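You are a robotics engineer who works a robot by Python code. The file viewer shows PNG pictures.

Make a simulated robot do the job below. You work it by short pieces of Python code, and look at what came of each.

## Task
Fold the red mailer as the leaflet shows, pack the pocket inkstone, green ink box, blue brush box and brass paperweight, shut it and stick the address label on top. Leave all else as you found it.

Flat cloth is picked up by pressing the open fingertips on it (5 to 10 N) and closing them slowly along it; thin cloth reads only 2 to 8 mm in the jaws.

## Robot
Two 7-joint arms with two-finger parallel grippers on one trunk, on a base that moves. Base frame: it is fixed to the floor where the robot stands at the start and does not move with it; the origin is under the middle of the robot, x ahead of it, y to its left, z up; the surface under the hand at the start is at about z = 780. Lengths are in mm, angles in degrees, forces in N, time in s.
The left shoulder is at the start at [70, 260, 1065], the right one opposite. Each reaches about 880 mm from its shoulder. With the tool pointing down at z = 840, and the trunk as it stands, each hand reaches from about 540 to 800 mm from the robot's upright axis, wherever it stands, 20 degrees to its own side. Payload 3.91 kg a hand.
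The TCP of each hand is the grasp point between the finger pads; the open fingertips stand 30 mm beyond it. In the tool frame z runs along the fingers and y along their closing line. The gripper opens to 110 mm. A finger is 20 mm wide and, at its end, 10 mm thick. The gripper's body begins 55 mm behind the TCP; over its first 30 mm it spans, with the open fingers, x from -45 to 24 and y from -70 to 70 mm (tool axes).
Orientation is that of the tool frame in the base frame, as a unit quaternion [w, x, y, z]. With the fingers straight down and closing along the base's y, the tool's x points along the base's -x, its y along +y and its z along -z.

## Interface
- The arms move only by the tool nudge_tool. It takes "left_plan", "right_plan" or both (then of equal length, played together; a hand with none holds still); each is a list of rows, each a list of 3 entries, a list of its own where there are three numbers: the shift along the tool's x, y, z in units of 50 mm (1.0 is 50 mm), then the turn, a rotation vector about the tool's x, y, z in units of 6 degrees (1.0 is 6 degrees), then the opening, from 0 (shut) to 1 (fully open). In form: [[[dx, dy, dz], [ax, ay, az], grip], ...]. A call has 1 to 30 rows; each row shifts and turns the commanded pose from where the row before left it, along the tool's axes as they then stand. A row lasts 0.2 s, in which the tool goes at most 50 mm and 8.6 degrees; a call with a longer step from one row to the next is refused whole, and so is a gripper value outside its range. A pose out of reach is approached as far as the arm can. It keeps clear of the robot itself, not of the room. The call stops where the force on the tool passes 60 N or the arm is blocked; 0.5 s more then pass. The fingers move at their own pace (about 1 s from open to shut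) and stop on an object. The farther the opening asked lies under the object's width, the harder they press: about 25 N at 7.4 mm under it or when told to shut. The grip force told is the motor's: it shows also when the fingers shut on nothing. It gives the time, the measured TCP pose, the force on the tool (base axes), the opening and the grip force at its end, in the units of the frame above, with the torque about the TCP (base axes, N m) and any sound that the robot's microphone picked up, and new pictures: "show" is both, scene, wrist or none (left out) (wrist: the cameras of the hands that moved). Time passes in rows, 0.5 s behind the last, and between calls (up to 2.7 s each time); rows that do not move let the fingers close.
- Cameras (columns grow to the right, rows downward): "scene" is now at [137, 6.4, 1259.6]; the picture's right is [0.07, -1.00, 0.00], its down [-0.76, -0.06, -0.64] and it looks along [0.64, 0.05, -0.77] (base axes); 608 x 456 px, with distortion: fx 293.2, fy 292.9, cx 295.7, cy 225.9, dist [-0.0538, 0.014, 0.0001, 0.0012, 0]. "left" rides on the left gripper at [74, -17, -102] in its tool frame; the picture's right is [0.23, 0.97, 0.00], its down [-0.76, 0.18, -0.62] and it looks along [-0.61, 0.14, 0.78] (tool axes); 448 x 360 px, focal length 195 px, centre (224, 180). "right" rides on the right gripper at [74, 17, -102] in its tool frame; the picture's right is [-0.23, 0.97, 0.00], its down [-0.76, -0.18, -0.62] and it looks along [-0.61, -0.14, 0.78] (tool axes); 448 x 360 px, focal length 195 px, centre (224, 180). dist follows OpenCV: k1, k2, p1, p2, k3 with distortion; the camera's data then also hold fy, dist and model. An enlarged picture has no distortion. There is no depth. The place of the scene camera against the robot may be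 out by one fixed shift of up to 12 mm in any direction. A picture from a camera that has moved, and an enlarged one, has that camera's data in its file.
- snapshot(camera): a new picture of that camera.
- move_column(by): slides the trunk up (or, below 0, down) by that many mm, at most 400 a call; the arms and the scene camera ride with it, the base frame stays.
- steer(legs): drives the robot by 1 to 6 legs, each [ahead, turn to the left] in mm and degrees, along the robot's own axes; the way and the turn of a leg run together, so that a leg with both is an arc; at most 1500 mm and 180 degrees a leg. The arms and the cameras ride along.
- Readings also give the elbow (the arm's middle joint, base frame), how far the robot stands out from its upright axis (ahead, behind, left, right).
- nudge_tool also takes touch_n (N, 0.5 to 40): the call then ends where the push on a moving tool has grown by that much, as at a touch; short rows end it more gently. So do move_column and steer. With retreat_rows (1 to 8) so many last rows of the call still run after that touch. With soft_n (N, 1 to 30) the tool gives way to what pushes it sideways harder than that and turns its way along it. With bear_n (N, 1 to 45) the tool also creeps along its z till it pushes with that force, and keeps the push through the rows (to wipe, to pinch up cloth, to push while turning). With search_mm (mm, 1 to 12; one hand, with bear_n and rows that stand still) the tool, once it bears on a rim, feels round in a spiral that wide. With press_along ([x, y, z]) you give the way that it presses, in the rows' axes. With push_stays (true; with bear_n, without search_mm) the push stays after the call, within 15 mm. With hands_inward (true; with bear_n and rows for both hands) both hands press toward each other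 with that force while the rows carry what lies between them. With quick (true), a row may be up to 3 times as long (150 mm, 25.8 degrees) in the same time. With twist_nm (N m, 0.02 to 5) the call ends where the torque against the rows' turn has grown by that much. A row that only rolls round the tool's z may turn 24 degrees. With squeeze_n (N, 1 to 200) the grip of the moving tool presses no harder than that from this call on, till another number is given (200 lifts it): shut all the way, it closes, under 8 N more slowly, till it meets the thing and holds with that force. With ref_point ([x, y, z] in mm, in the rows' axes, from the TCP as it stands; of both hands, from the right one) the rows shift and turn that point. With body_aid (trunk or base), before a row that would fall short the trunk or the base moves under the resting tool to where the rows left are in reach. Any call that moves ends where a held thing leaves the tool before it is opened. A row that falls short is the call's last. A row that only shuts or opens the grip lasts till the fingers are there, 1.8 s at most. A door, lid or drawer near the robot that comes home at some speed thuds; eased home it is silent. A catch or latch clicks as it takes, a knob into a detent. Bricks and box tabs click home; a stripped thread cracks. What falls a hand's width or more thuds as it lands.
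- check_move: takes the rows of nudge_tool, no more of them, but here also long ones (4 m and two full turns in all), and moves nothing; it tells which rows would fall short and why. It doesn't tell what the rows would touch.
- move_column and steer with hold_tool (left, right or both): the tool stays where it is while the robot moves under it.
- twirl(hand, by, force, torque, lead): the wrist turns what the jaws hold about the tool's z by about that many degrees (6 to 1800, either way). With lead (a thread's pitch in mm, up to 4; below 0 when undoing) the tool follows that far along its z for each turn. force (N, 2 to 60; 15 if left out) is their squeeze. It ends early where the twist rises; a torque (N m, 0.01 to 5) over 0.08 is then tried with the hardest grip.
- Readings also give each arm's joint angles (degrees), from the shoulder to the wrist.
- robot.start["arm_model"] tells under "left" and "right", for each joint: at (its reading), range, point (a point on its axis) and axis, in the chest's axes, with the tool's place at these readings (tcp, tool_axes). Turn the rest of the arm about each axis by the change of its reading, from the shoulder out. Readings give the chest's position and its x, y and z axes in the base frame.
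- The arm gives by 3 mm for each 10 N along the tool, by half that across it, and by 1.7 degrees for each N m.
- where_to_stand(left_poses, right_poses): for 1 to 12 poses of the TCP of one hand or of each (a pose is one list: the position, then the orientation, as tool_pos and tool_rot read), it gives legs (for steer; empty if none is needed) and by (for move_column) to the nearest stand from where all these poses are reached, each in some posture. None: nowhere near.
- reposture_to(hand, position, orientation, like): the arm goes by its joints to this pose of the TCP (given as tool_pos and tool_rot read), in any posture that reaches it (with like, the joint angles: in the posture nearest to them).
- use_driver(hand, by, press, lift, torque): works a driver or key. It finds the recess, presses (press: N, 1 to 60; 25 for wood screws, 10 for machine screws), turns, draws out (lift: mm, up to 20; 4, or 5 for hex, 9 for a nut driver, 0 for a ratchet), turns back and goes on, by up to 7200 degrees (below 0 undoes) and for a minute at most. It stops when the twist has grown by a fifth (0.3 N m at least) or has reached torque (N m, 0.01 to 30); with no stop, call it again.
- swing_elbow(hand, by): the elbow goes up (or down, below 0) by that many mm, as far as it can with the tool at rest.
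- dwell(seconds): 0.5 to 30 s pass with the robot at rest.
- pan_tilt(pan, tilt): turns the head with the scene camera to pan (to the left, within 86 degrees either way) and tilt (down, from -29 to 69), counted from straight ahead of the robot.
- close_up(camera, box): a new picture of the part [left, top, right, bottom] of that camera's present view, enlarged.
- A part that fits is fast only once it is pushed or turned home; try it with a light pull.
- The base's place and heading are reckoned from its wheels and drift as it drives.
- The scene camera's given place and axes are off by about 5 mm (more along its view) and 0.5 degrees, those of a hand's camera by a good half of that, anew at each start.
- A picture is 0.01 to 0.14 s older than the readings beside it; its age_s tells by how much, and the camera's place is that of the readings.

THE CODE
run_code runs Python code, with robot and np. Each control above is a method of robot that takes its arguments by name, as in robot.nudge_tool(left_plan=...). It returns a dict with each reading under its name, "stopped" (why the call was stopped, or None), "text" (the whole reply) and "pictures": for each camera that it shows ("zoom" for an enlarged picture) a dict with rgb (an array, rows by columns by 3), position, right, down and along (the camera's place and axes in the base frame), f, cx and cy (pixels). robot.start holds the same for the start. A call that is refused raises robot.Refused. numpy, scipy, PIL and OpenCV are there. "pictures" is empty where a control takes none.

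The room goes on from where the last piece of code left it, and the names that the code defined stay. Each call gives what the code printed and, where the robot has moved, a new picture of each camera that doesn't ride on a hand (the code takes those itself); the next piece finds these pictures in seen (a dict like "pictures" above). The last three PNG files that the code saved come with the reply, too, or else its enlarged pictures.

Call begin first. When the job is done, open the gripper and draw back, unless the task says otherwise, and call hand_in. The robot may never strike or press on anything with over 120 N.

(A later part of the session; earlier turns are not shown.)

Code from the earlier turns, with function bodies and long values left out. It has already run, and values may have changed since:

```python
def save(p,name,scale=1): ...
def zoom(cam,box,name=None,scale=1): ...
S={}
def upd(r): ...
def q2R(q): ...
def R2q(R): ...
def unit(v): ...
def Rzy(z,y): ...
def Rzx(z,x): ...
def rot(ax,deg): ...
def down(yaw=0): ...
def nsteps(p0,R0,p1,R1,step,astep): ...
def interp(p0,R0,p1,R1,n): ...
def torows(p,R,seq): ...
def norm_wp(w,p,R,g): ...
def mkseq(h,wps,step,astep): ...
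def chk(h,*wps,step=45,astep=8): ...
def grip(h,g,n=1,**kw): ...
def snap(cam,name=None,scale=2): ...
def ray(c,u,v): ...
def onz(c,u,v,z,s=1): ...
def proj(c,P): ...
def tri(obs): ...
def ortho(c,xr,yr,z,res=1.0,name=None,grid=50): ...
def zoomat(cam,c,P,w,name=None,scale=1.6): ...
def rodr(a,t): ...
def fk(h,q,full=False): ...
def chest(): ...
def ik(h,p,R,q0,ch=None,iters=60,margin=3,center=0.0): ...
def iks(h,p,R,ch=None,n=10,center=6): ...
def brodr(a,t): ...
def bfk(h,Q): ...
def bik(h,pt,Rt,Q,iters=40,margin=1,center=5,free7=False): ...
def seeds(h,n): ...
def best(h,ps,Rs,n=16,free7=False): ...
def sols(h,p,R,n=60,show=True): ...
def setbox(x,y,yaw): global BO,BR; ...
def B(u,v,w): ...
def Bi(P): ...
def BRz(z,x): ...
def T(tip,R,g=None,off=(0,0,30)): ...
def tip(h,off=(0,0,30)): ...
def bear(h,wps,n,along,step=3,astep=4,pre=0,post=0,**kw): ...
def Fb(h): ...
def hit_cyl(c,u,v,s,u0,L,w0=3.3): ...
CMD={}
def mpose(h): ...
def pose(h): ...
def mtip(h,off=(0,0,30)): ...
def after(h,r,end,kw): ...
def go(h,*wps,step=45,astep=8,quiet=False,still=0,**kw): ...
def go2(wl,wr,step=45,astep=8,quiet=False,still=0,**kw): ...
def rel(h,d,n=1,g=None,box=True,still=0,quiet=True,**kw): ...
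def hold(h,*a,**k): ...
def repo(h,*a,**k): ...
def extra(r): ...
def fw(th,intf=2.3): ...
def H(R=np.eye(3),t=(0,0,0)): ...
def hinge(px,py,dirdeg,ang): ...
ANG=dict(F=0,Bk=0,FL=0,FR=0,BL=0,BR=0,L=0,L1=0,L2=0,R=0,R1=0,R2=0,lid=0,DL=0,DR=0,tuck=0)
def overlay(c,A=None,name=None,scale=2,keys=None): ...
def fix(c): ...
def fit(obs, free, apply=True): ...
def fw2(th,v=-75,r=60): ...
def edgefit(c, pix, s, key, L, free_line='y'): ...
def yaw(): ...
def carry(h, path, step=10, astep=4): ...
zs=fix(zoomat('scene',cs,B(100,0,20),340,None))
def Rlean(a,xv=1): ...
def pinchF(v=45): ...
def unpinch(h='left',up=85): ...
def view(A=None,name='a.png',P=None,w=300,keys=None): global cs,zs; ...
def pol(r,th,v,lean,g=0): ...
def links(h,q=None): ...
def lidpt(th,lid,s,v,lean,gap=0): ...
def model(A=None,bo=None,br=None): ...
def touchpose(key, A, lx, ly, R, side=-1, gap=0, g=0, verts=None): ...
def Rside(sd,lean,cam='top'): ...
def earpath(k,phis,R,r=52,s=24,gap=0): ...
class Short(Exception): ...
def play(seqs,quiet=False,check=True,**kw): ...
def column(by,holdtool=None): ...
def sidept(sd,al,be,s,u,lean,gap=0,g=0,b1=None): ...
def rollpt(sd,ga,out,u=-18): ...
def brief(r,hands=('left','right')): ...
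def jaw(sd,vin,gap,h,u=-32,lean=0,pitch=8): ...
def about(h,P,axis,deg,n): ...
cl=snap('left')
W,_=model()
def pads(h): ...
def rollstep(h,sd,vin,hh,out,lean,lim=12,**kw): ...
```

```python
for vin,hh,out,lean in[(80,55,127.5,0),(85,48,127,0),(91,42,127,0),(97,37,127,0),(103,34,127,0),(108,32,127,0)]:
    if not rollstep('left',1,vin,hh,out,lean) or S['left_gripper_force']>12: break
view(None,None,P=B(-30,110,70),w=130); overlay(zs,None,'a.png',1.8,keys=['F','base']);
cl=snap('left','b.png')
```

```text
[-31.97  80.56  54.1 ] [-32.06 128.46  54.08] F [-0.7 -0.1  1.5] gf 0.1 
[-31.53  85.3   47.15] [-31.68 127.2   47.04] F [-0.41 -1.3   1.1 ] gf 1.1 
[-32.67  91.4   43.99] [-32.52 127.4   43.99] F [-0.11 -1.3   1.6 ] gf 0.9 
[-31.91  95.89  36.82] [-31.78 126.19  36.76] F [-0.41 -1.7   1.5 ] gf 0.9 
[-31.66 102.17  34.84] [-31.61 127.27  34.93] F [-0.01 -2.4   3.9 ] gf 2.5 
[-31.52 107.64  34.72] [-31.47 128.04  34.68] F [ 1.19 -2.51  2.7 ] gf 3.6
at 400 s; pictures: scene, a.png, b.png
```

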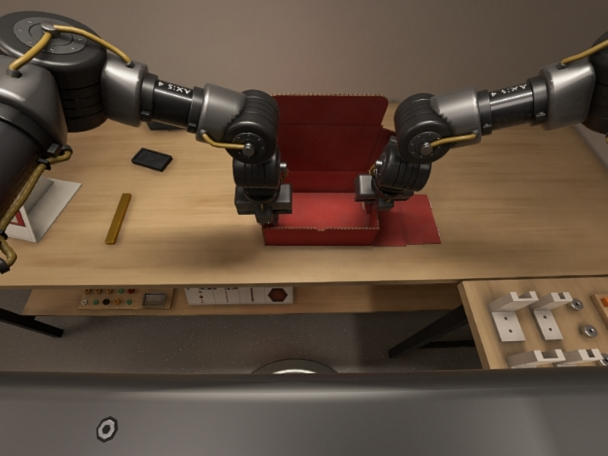

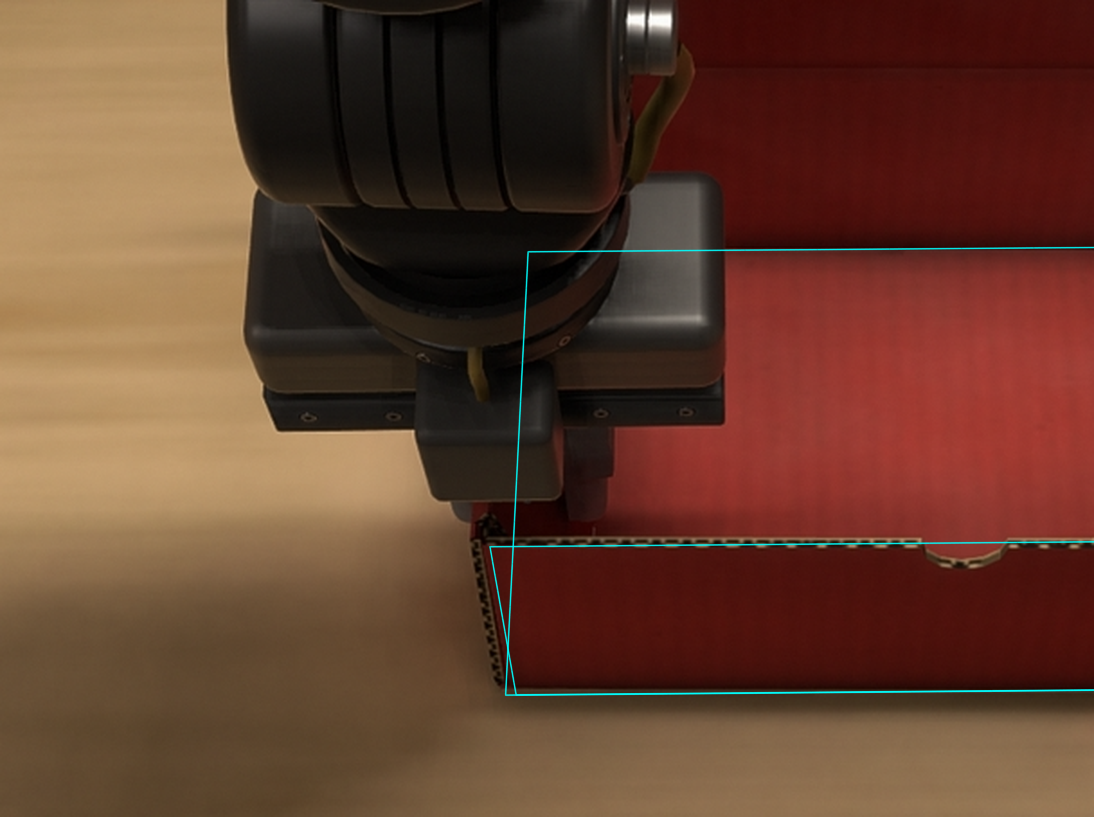

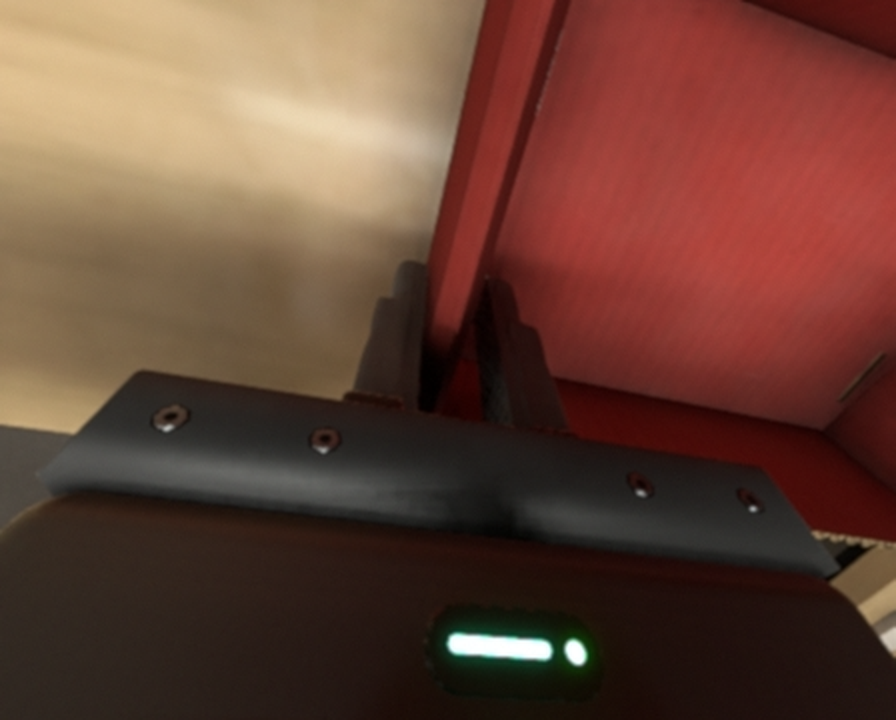

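```python
for vin,out in[(111,128),(114,128.5),(117,128.5),(119.5,128.5)]:
    rollstep('left',1,vin,32,out,0)
cl=snap('left','b.png')
r=grip('left',0); print(pads('left'))
cl=snap('left','c.png')
view(None,None,P=B(-30,110,70),w=130); overlay(zs,None,'a.png',1.8,keys=['F','base']);
```

```text
[-31.35 108.71  33.29] [-31.32 127.41  33.33] F [ 0.89 -3.1   0.2 ] gf 6.4 
[-33.17 112.14  33.25] [-33.16 128.24  33.19] F [ 1.09 -3.3  -0.2 ] gf 7.0 
[-30.65 115.44  31.31] [-30.59 129.54  31.31] F [ 1.18 -4.1  -0.9 ] gf 8.0 
[-30.56 116.99  32.5 ] [-30.47 127.89  32.52] F [ 1.08 -4.7   0.2 ] gf 6.0 
t=405 left tipB=[-32.  123.6  31.4] zB=[ 0.14 -0.   -0.99] FB=[ 0.5 -2.1  0.5] gap=8.7 gf=25 J=[  91    6 -114   99  -66  -11    2]
(array([-32.04, 119.24,  31.41]), array([-31.99, 127.94,  31.41]))
at 405 s; pictures: scene, b.png, c.png, a.png
```

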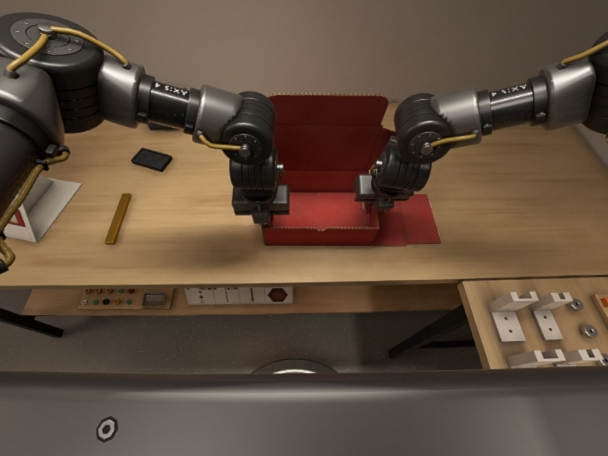

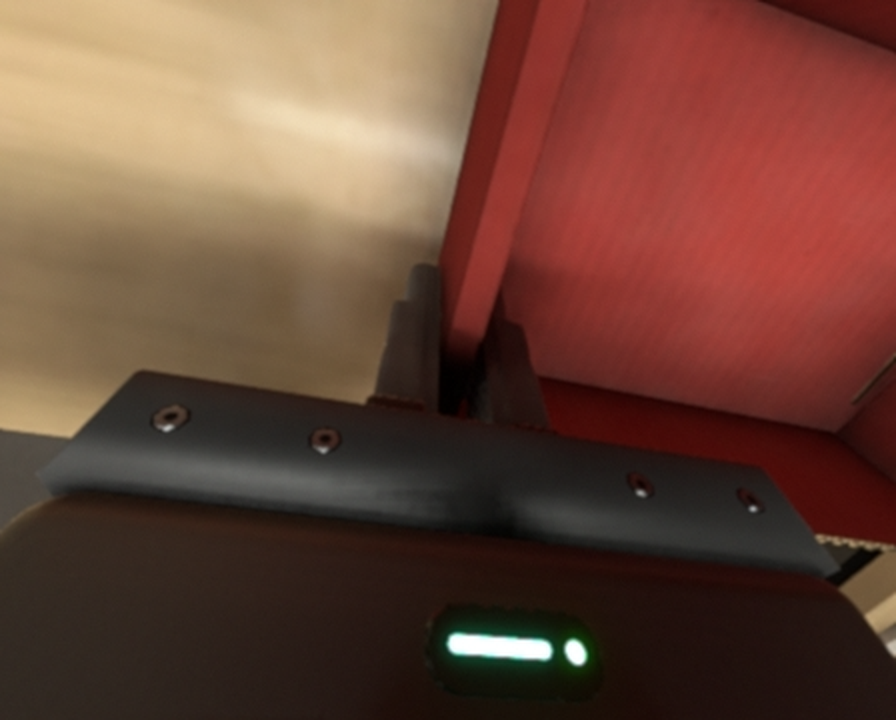

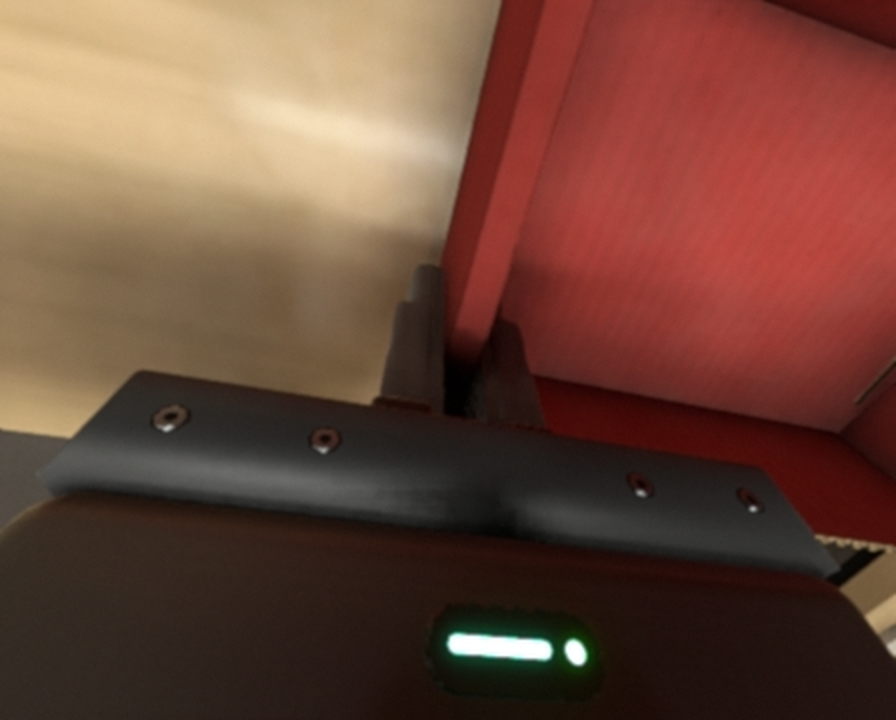

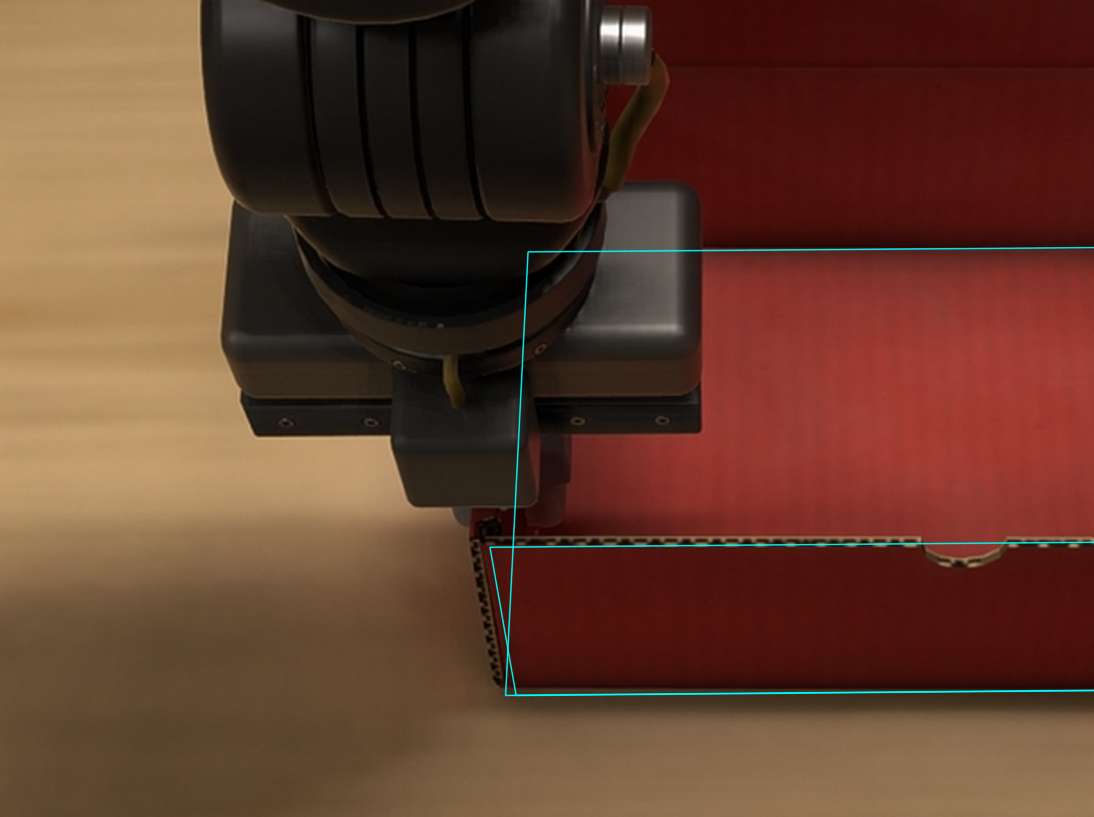

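```python
print(r['text'])
r=grip('left',20/110,n=3); print(r['text'][-300:])
cl=snap('left','c.png')
view(None,None,P=B(-30,110,70),w=130); overlay(zs,None,'a.png',1.8,keys=['F','base']);
```

```text
t: 404.7
left_tool_pos: [491.2, -177.2, 841.1]
left_tool_rot: [0.0, 0.997, -0.001, 0.072]
left_wrist_force: [0.5, -2.1, 0.5]
left_mean force: [0.77, -2.86, 0.17]
left_moment: [-0.03, 0.03, -0.27]
left_finger_gap: 8.7
left_gripper_force: 25.1
left_joint angles: [91.2, 6.3, -114.5, 99.2, -66.0, -10.8, 2.2]
left_elbow: [449.5, 34.0, 1205.7]
right_tool_pos: [537.6, -425.4, 848.3]
right_tool_rot: [-0.003, 0.982, 0.005, 0.189]
right_wrist_force: [-0.7, 3.0, -0.2]
right_mean force: [-0.55, 3.05, 0.58]
right_moment: [0.04, -0.03, 0.2]
right_finger_gap: 2.2
right_gripper_force: 24.8
right_joint angles: [93.7, 24.4, -120.8, 108.7, -57.1, -27.4, -10.1]
right_elbow: [423.8, -629.6, 1217.7]
left joints allow a turn about the tool's z of: [180.0, -170.0]
trunk travel left (down, up): [-719.0, 221.0]
robot x, y, heading: [-0.2, -235.8, -0.0]
stands out: [589.0, 284.0, 340.0, 467.0]
chest position: [-0.2, -237.3, 1208.9]
chest axes: [[1.0, -0.0045, -0.0003], [0.0045, 1.0, 0.0], [0.0003, 0.0, 1.0]]
head pan, tilt: [0.0, 58.0]
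stops so far: 1, the hardest at 61 N
t=406 left tipB=[-31.7 123.5  32.2] zB=[ 0.14  0.   -0.99] FB=[ 0.2 -1.4  0.6] gap=20.8 gf=0 J=[  91    6 -114   99  -66  -11    3]
el left (down, up): [-719.0, 221.0]
robot x, y, heading: [-0.2, -235.8, -0.0]
stands out: [589.0, 284.0, 339.0, 467.0]
chest position: [-0.3, -237.3, 1208.9]
chest axes: [[1.0, -0.0045, -0.0002], [0.0045, 1.0, 0.0], [0.0002, 0.0, 1.0]]
head pan, tilt: [0.0, 58.0]
stops so far: 1, the hardest at 61 N
at 406 s; pictures: scene, c.png, a.png
```

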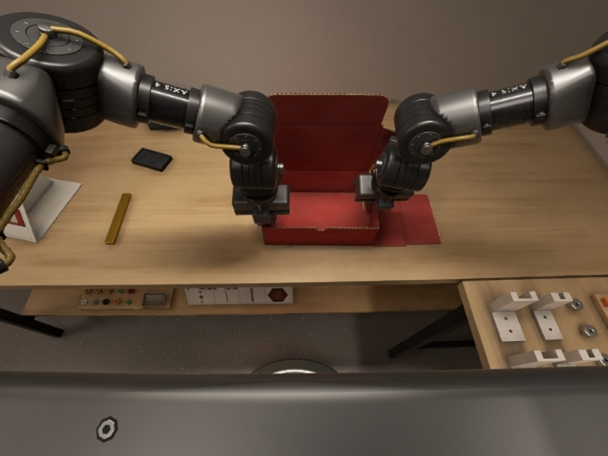

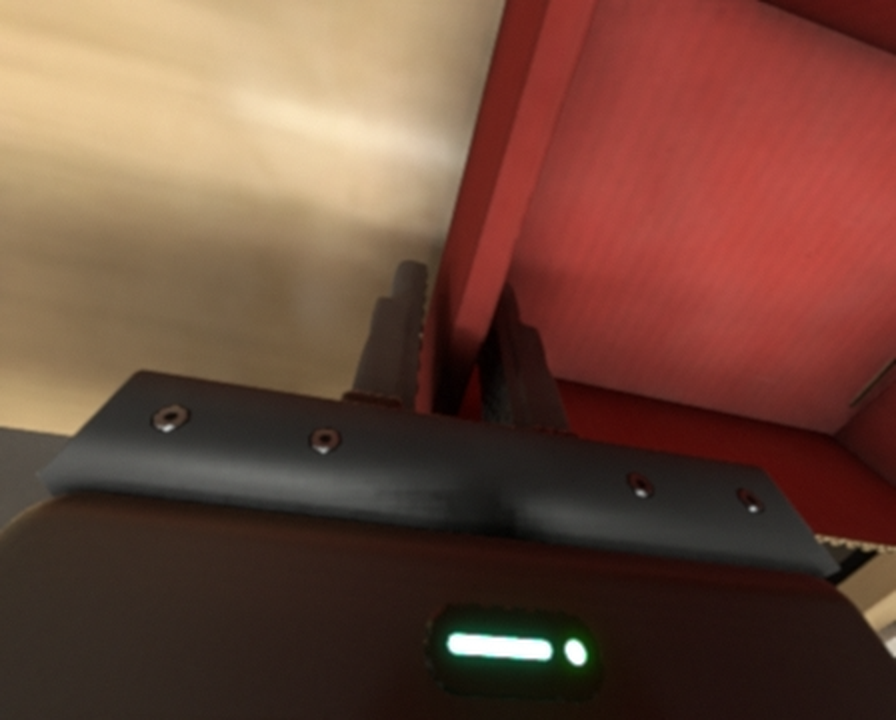

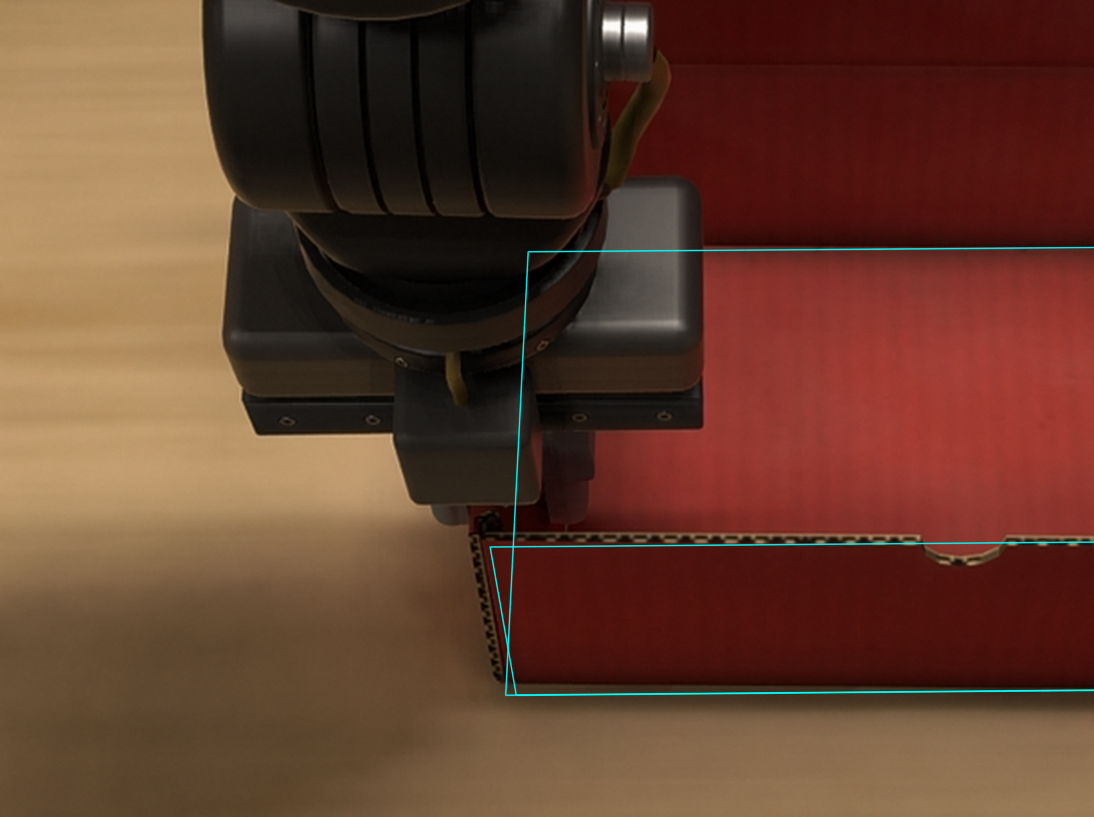

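```python
grip('left',0)
grip('right',26/110)
p,R=pose('right')
go('right',(p-R[:,2]*80,R),step=20,quiet=True)
go('right',T(B(-20,-110,150),Rside(-1,30,'far')),T(B(-25,-40,125),Rside(-1,45,'far'),0),still=2)
cr=snap('right'); overlay(cr,dict(L=90,L1=90,L2=90),'b.png')
z=zoomat('right',cr,B(0,120,30),120,'a.png',2.2)
cs=fix(snap('scene')); z2=zoomat('scene',cs,B(-76,122,78),50,'c.png',1.5)
```

```text
t=406 left tipB=[-31.8 123.7  32. ] zB=[ 0.14 -0.   -0.99] FB=[ 0.5 -2.4 -0.7] gap=8.8 gf=25 J=[  91    6 -114   99  -66  -11    2]
t=408 right tipB=[  20.8 -127.2   39.3] zB=[ 0.37  0.   -0.93] FB=[-0.5 -0.4 -0.5] gap=26.1 gf=0 J=[  94   25 -121  109  -57  -27  -10]
t=411 right tipB=[-24.8 -42.3 122.2] zB=[ 0.    0.71 -0.71] FB=[ 0.5  0.4 -0.2] gap=0.1 gf=18 J=[  86   43 -103  106  -35   13  -26]
at 411 s; pictures: scene, b.png, a.png, c.png
```

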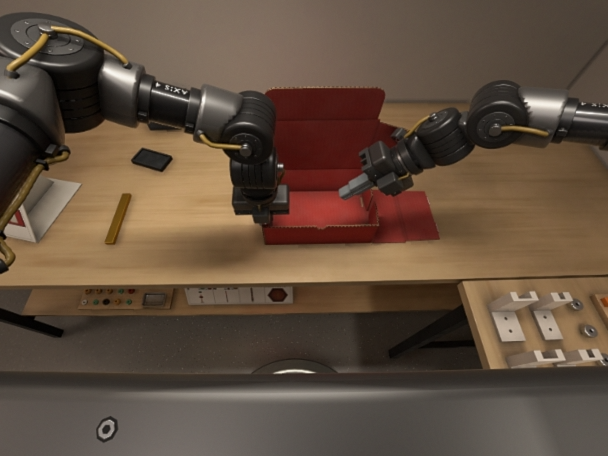

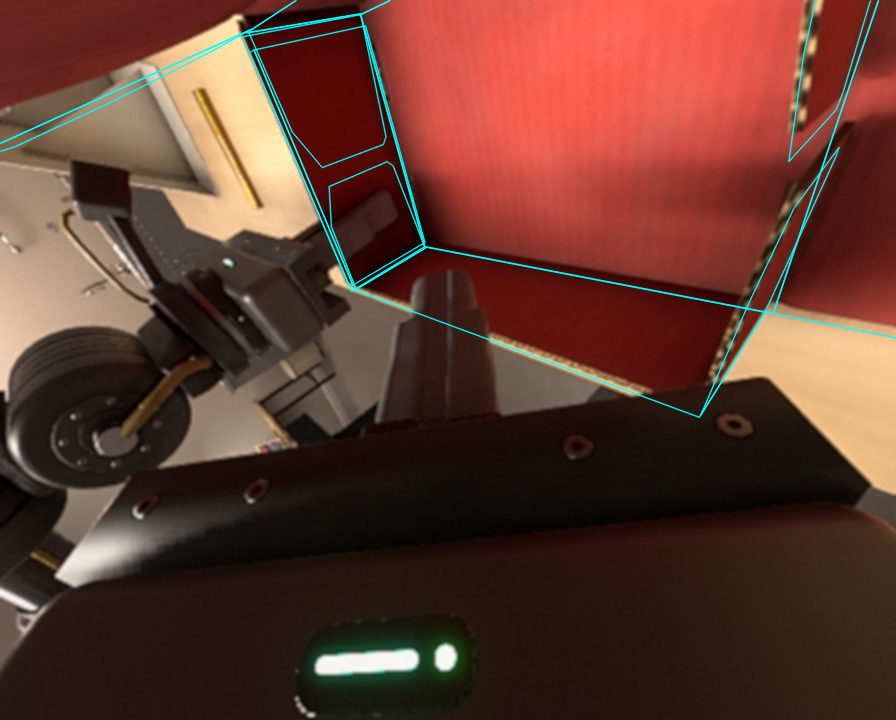

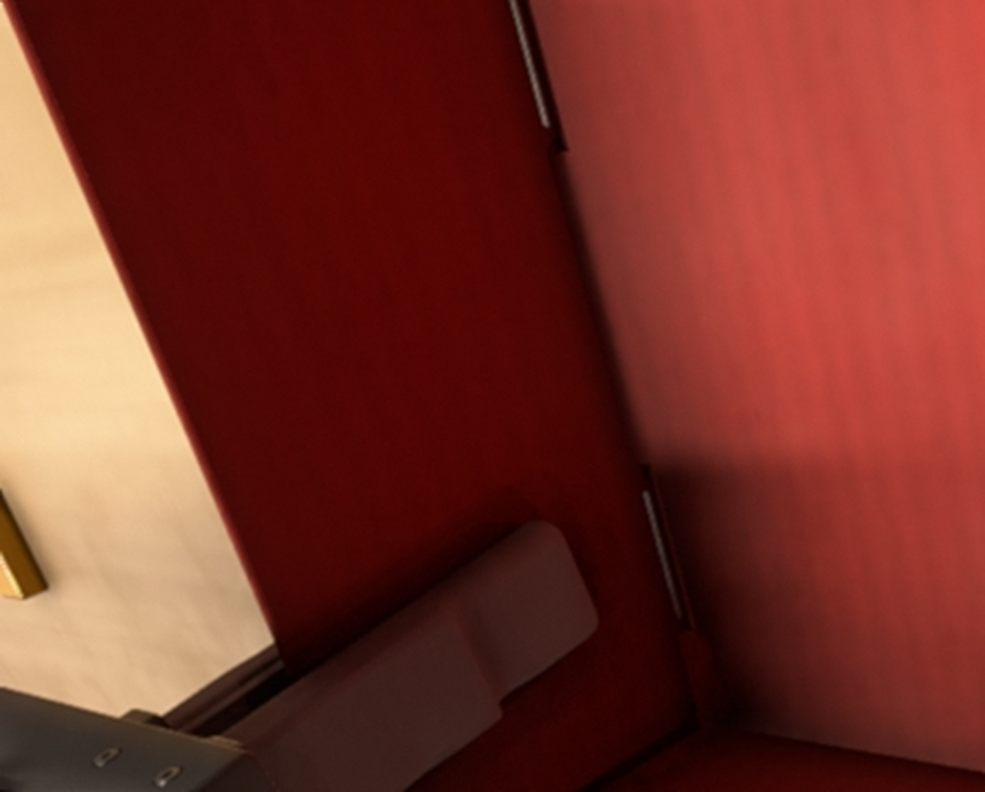

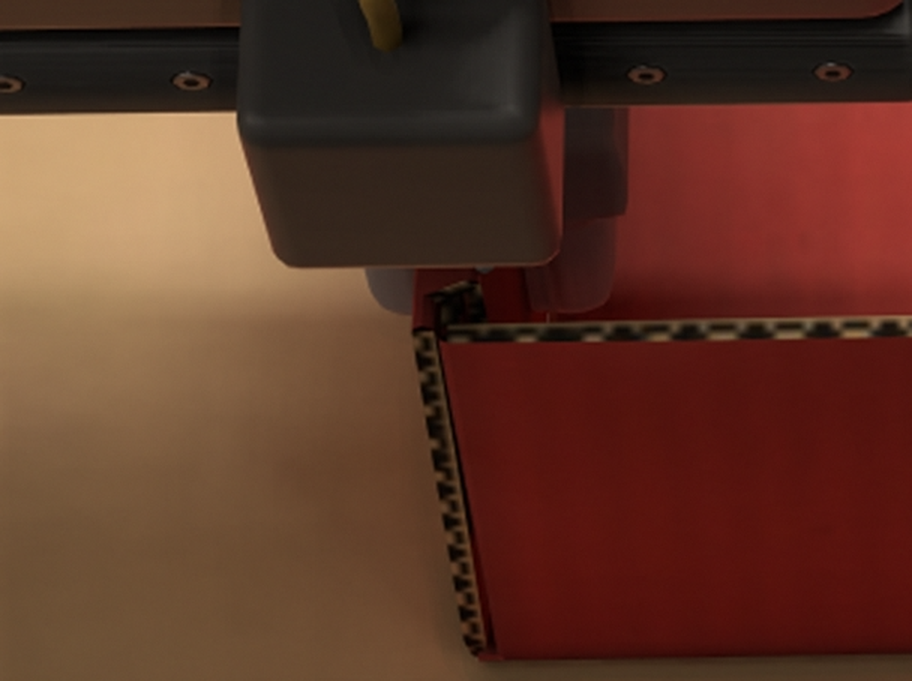

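```python
ANG.update(Bk=84,L=90,L1=65,L2=115)
print(pads('left'))
RN=Rside(-1,60,'near'); print(BR.T@RN)
sg=-np.sign((BR.T@RN)[2,1]); OL=(0,sg*10,30)
go('right',T(B(-20,-60,160),Rside(-1,45,'far')),quiet=True)
go('right',T(B(-30,-90,170),Rside(-1,50,'under')),T(B(-10,-30,140),RN,0,OL),still=1)
go('right',T(B(20,80,110),RN,0,OL),step=20,still=1,quiet=True)
go('right',T(B(20,121.5,99),RN,0,OL),step=10,still=2); print(Bi(mtip('right',OL)))
view(None,'a.png',P=B(0,90,110),w=200,keys=['F','base'])
cl=snap('left','b.png')
```

```text
(array([-31.22, 119.78,  31.18]), array([-31.25, 128.28,  31.21]))
[[-1.    0.   -0.  ]
 [-0.    0.5   0.87]
 [ 0.    0.87 -0.5 ]]
t=417 right tipB=[ -9.3 -24.4 150. ] zB=[-0.    0.86 -0.5 ] FB=[ 0.2 -1.1 -0.7] gap=0.1 gf=18 J=[ 68  44 -79 101 -40  20 146]
t=420 right tipB=[ 19.9 127.6 108.5] zB=[-0.    0.86 -0.5 ] FB=[ 0.2 -0.7 -0.5] gap=0.1 gf=18 J=[ 66  22 -80  86 -38  12 146]
[ 19.92 122.59  99.88]
at 420 s; pictures: scene, a.png, b.png
```

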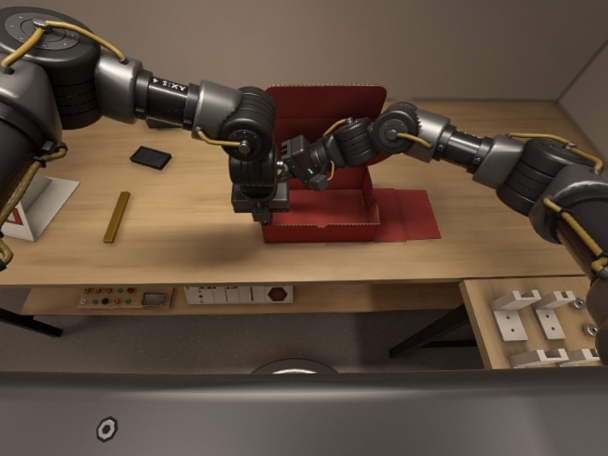

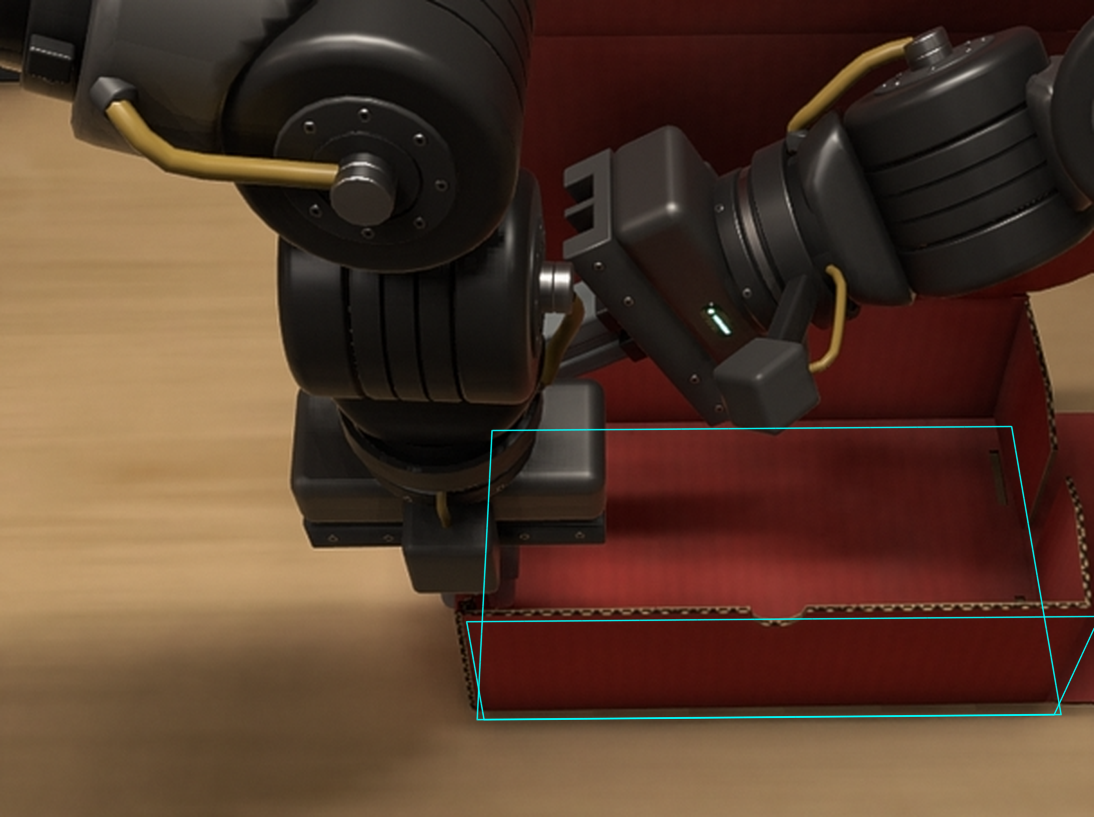

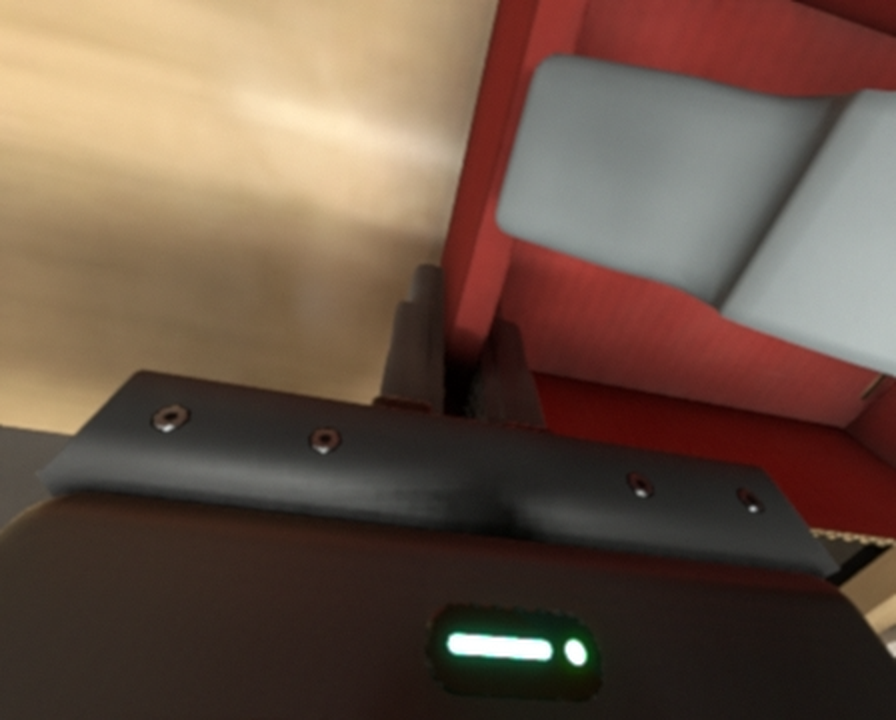

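```python
r=go('right',T(B(20,122,82),RN,0,OL),step=2,touch_n=3); print(Bi(mtip('right',OL)))
grip('left',10.3/110,n=2)
for i in range(8):
    r=rel('right',[0,0,-1.2],still=2); print(Bi(mtip('right',OL)),Fb('right'),S['left_finger_gap'],S['left_gripper_force'],Fb('left'),extra(r)[40:])
    if Fb('right')[2]>12 or 'click' in r['text']: break
cl=snap('left','b.png')
```

```text
t=423 right tipB=[ 22.5 127.8  93.5] zB=[-0.    0.87 -0.5 ] FB=[ 0.5  0.5 -0.1] gap=0.1 gf=18 J=[ 65  22 -81  84 -37  12 144]
   stopped in row 9 (right hand): the force on the tool changed by as much as was asked; the commanded pose now lies on the row's line, as far along as the tool got
[ 22.47 122.85  84.84]
t=424 left tipB=[-31.3 123.5  30.3] zB=[ 0.14  0.   -0.99] FB=[-0.3 -1.5 -0.6] gap=9.3 gf=6 J=[  92    6 -114  100  -66  -10    3]
[ 22.13 122.42  84.9 ] [0.8 0.8 3.5] 9.2 7.1 [-0.11 -2.5   0.5 ] 
[ 22.11 122.66  84.83] [1.6  0.79 4.7 ] 10.9 1.8 [ 0.9 -0.8 -1. ] 
[ 22.11 122.66  84.83] [0.8 0.6 4.7] 10.8 1.7 [ 0.4 -0.1 -0.3] 
[ 21.96 122.52  84.59] [-0.8 -0.6  8.3] 10.8 0.9 [ 0.8 -0.2 -0.1] 
[ 20.96 121.97  85.53] [-1.41 -1.79 10.3 ] 10.8 0.7 [1.5  0.29 0.3 ] 
[ 21.07 121.93  85.39] [-0.5 -1.  11.7] 10.7 1.1 [ 0.9  1.1 -0.1] 
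[ 21.07 121.87  85.22] [ 0.09 -1.5  14.  ] 10.7 1.1 [1.81 1.39 0.1 ]
at 430 s; pictures: scene, b.png
```

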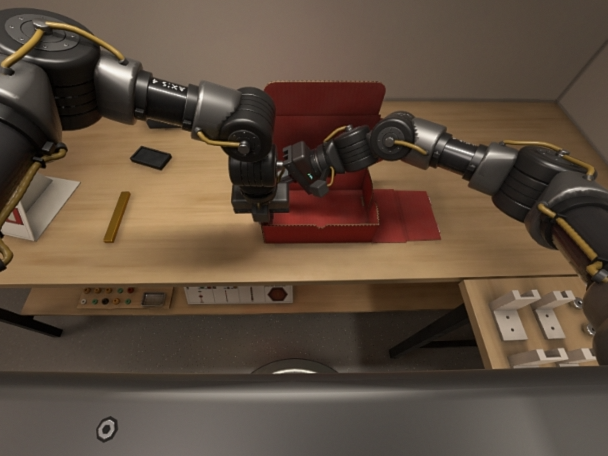

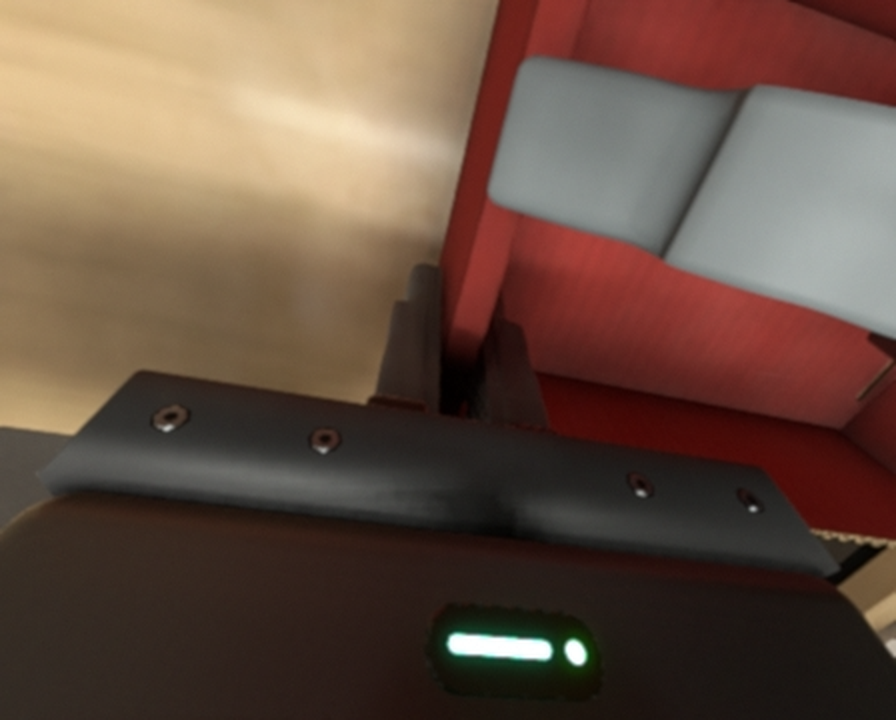

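```python
cr=snap('right'); overlay(cr,dict(L=90,L1=90,L2=90),'b.png')
z=zoomat('right',cr,B(0,120,30),130,'a.png',2.2)
cs=fix(snap('scene')); z2=zoomat('scene',cs,B(-76,122,60),70,'c.png',1.5)
```

```text
at 430 s; pictures: b.png, a.png, c.png
```

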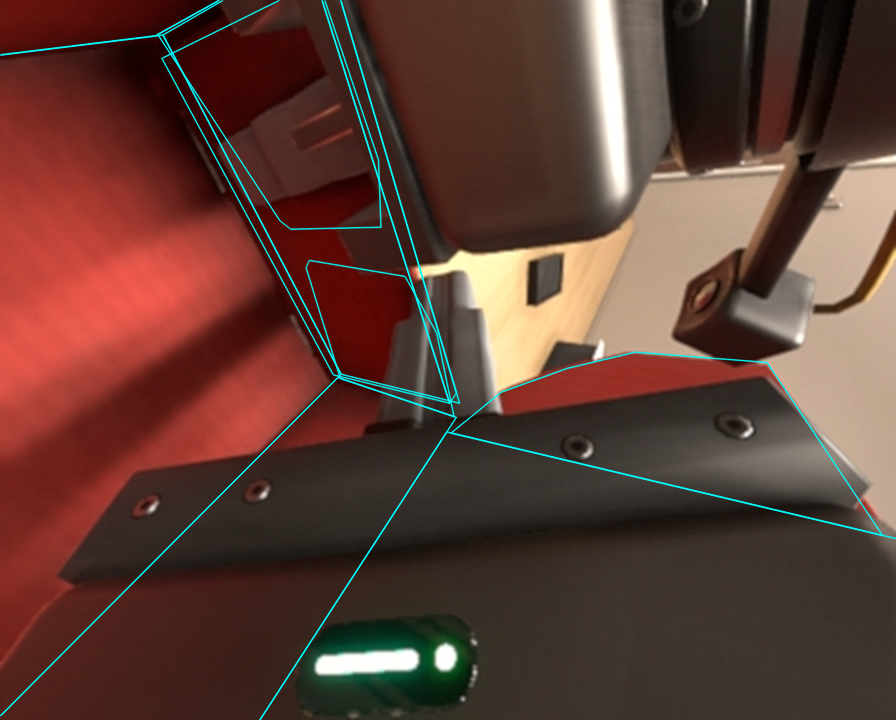

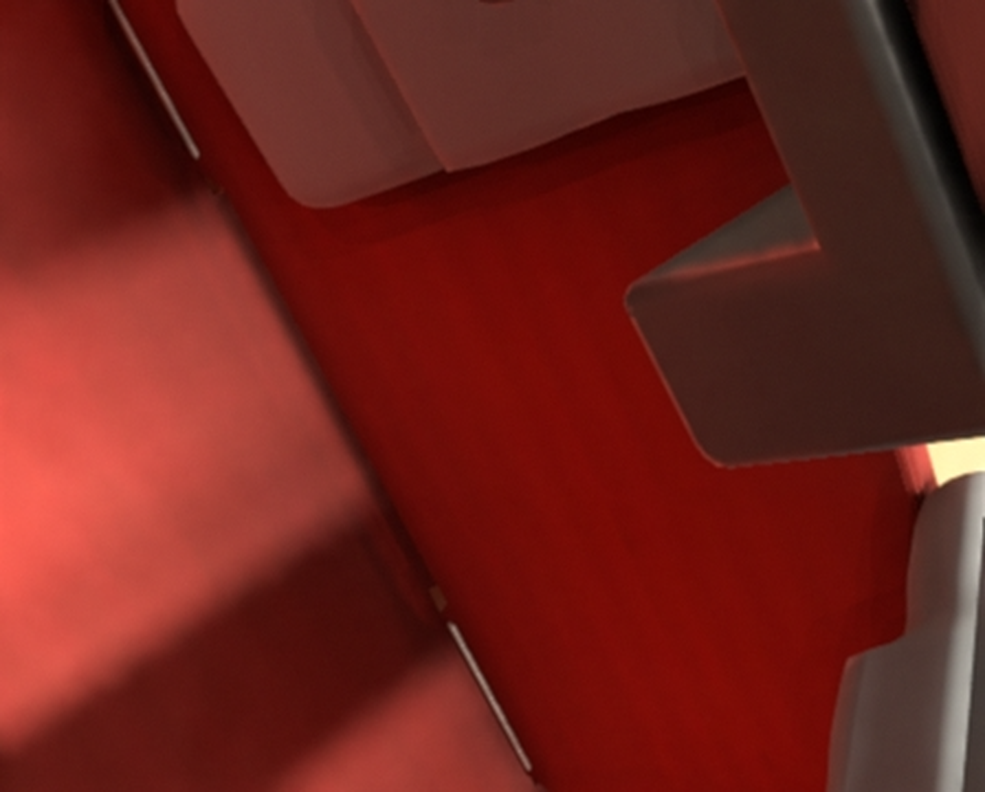

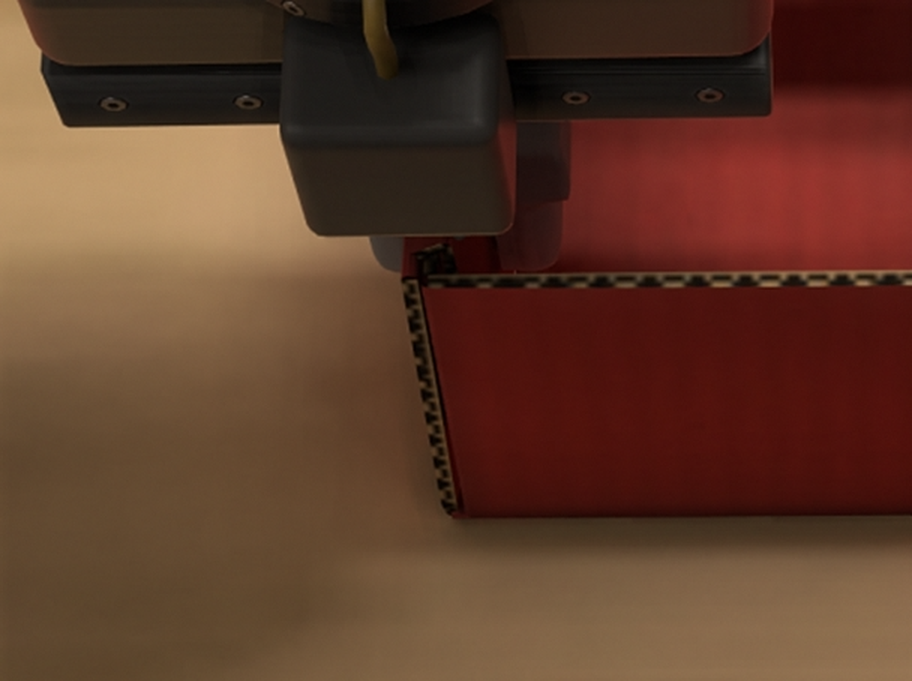

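```python
r=grip('left',0); print(Fb('right'),Bi(mtip('right',OL)),extra(r))
cr=snap('right'); z=zoomat('right',cr,B(0,120,10),80,'a.png',2.2)
for i in range(5):
    if 'click' in r['text']: break
    r=rel('right',[0,0,-1.5],still=2); print(Bi(mtip('right',OL)),Fb('right'),S['left_finger_gap'],S['left_gripper_force'],Fb('left'),extra(r)[37:])
    if Fb('right')[2]>22: break
z=zoomat('right',cr,B(0,120,10),80,'b.png',2.2)
```

```text
t=431 left tipB=[-33.3 122.7  31.5] zB=[ 0.14  0.   -0.99] FB=[-1.4  1.2 -0.2] gap=8.6 gf=24 J=[  92    6 -114  100  -67  -10    3]
[ 0.09 -1.5  11.9 ] [ 21.07 121.77  85.12] stops so far: 1, the hardest at 61 N
[ 20.44 122.34  84.08] [ 0.99 -1.3  14.6 ] 8.6 24.2 [-0.2  0.9  0.8] 
[ 20.43 122.34  83.88] [ 0.59 -1.9  18.2 ] 8.6 25.5 [-0.9 -0.1 -0.9] 
[ 20.53 122.3   83.74] [-1.61 -1.99 21.7 ] 8.6 25.0 [ 0.61  1.9  -0.1 ] 
[ 22.23 122.44  84.27] [-2.22 -3.79 24.1 ] 8.6 24.2 [ 1.5   1.09 -0.6 ]
at 433 s; pictures: scene, a.png, b.png
```

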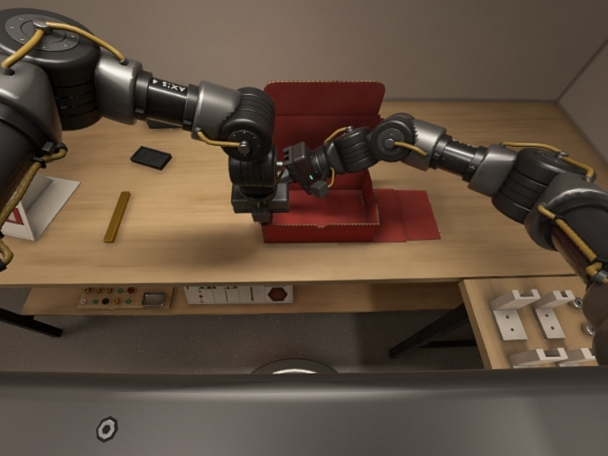

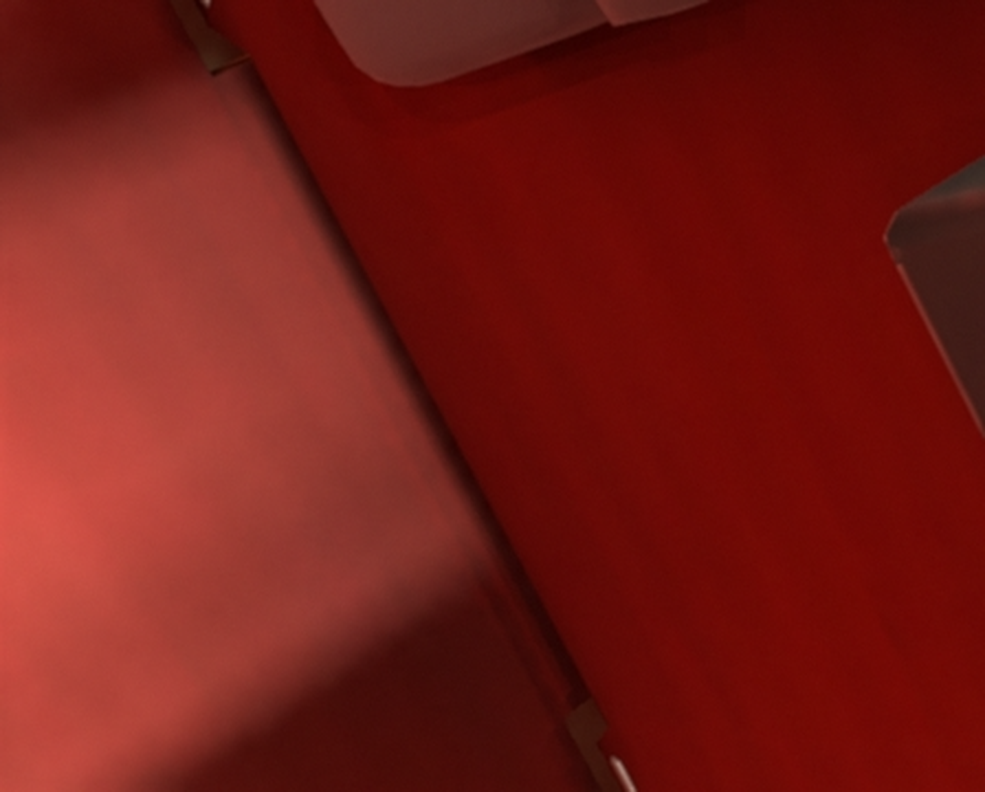

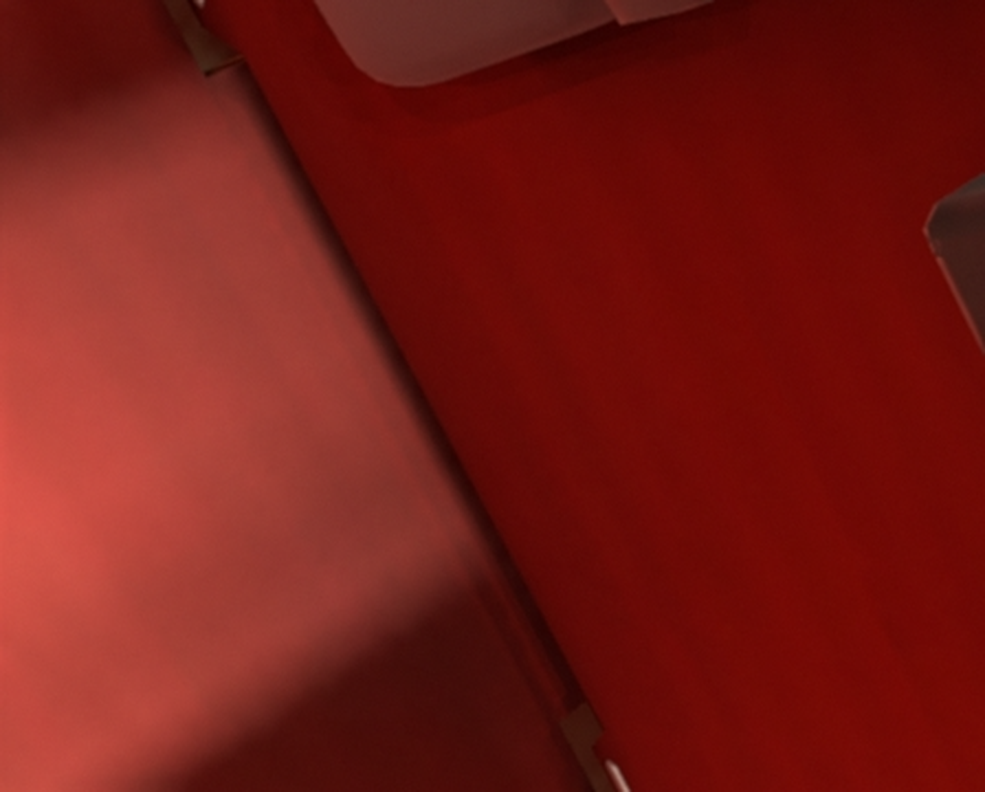

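```python
CMD.pop('right',None)
go('right',T(B(20,120,110),RN,0,OL),step=10,quiet=True)
go('right',T(B(0,-20,150),RN,0,OL),T(B(-30,-100,170),Rside(-1,50,'under')),T(B(-30,-150,160),BRz([0.15,0.3,-1],[1,0,0]),30/110),quiet=True,still=2)
view(None,'a.png',P=B(20,0,110),w=300)
cr=snap('right'); overlay(cr,None,'b.png');
```

```text
at 441 s; pictures: scene, a.png, b.png
```

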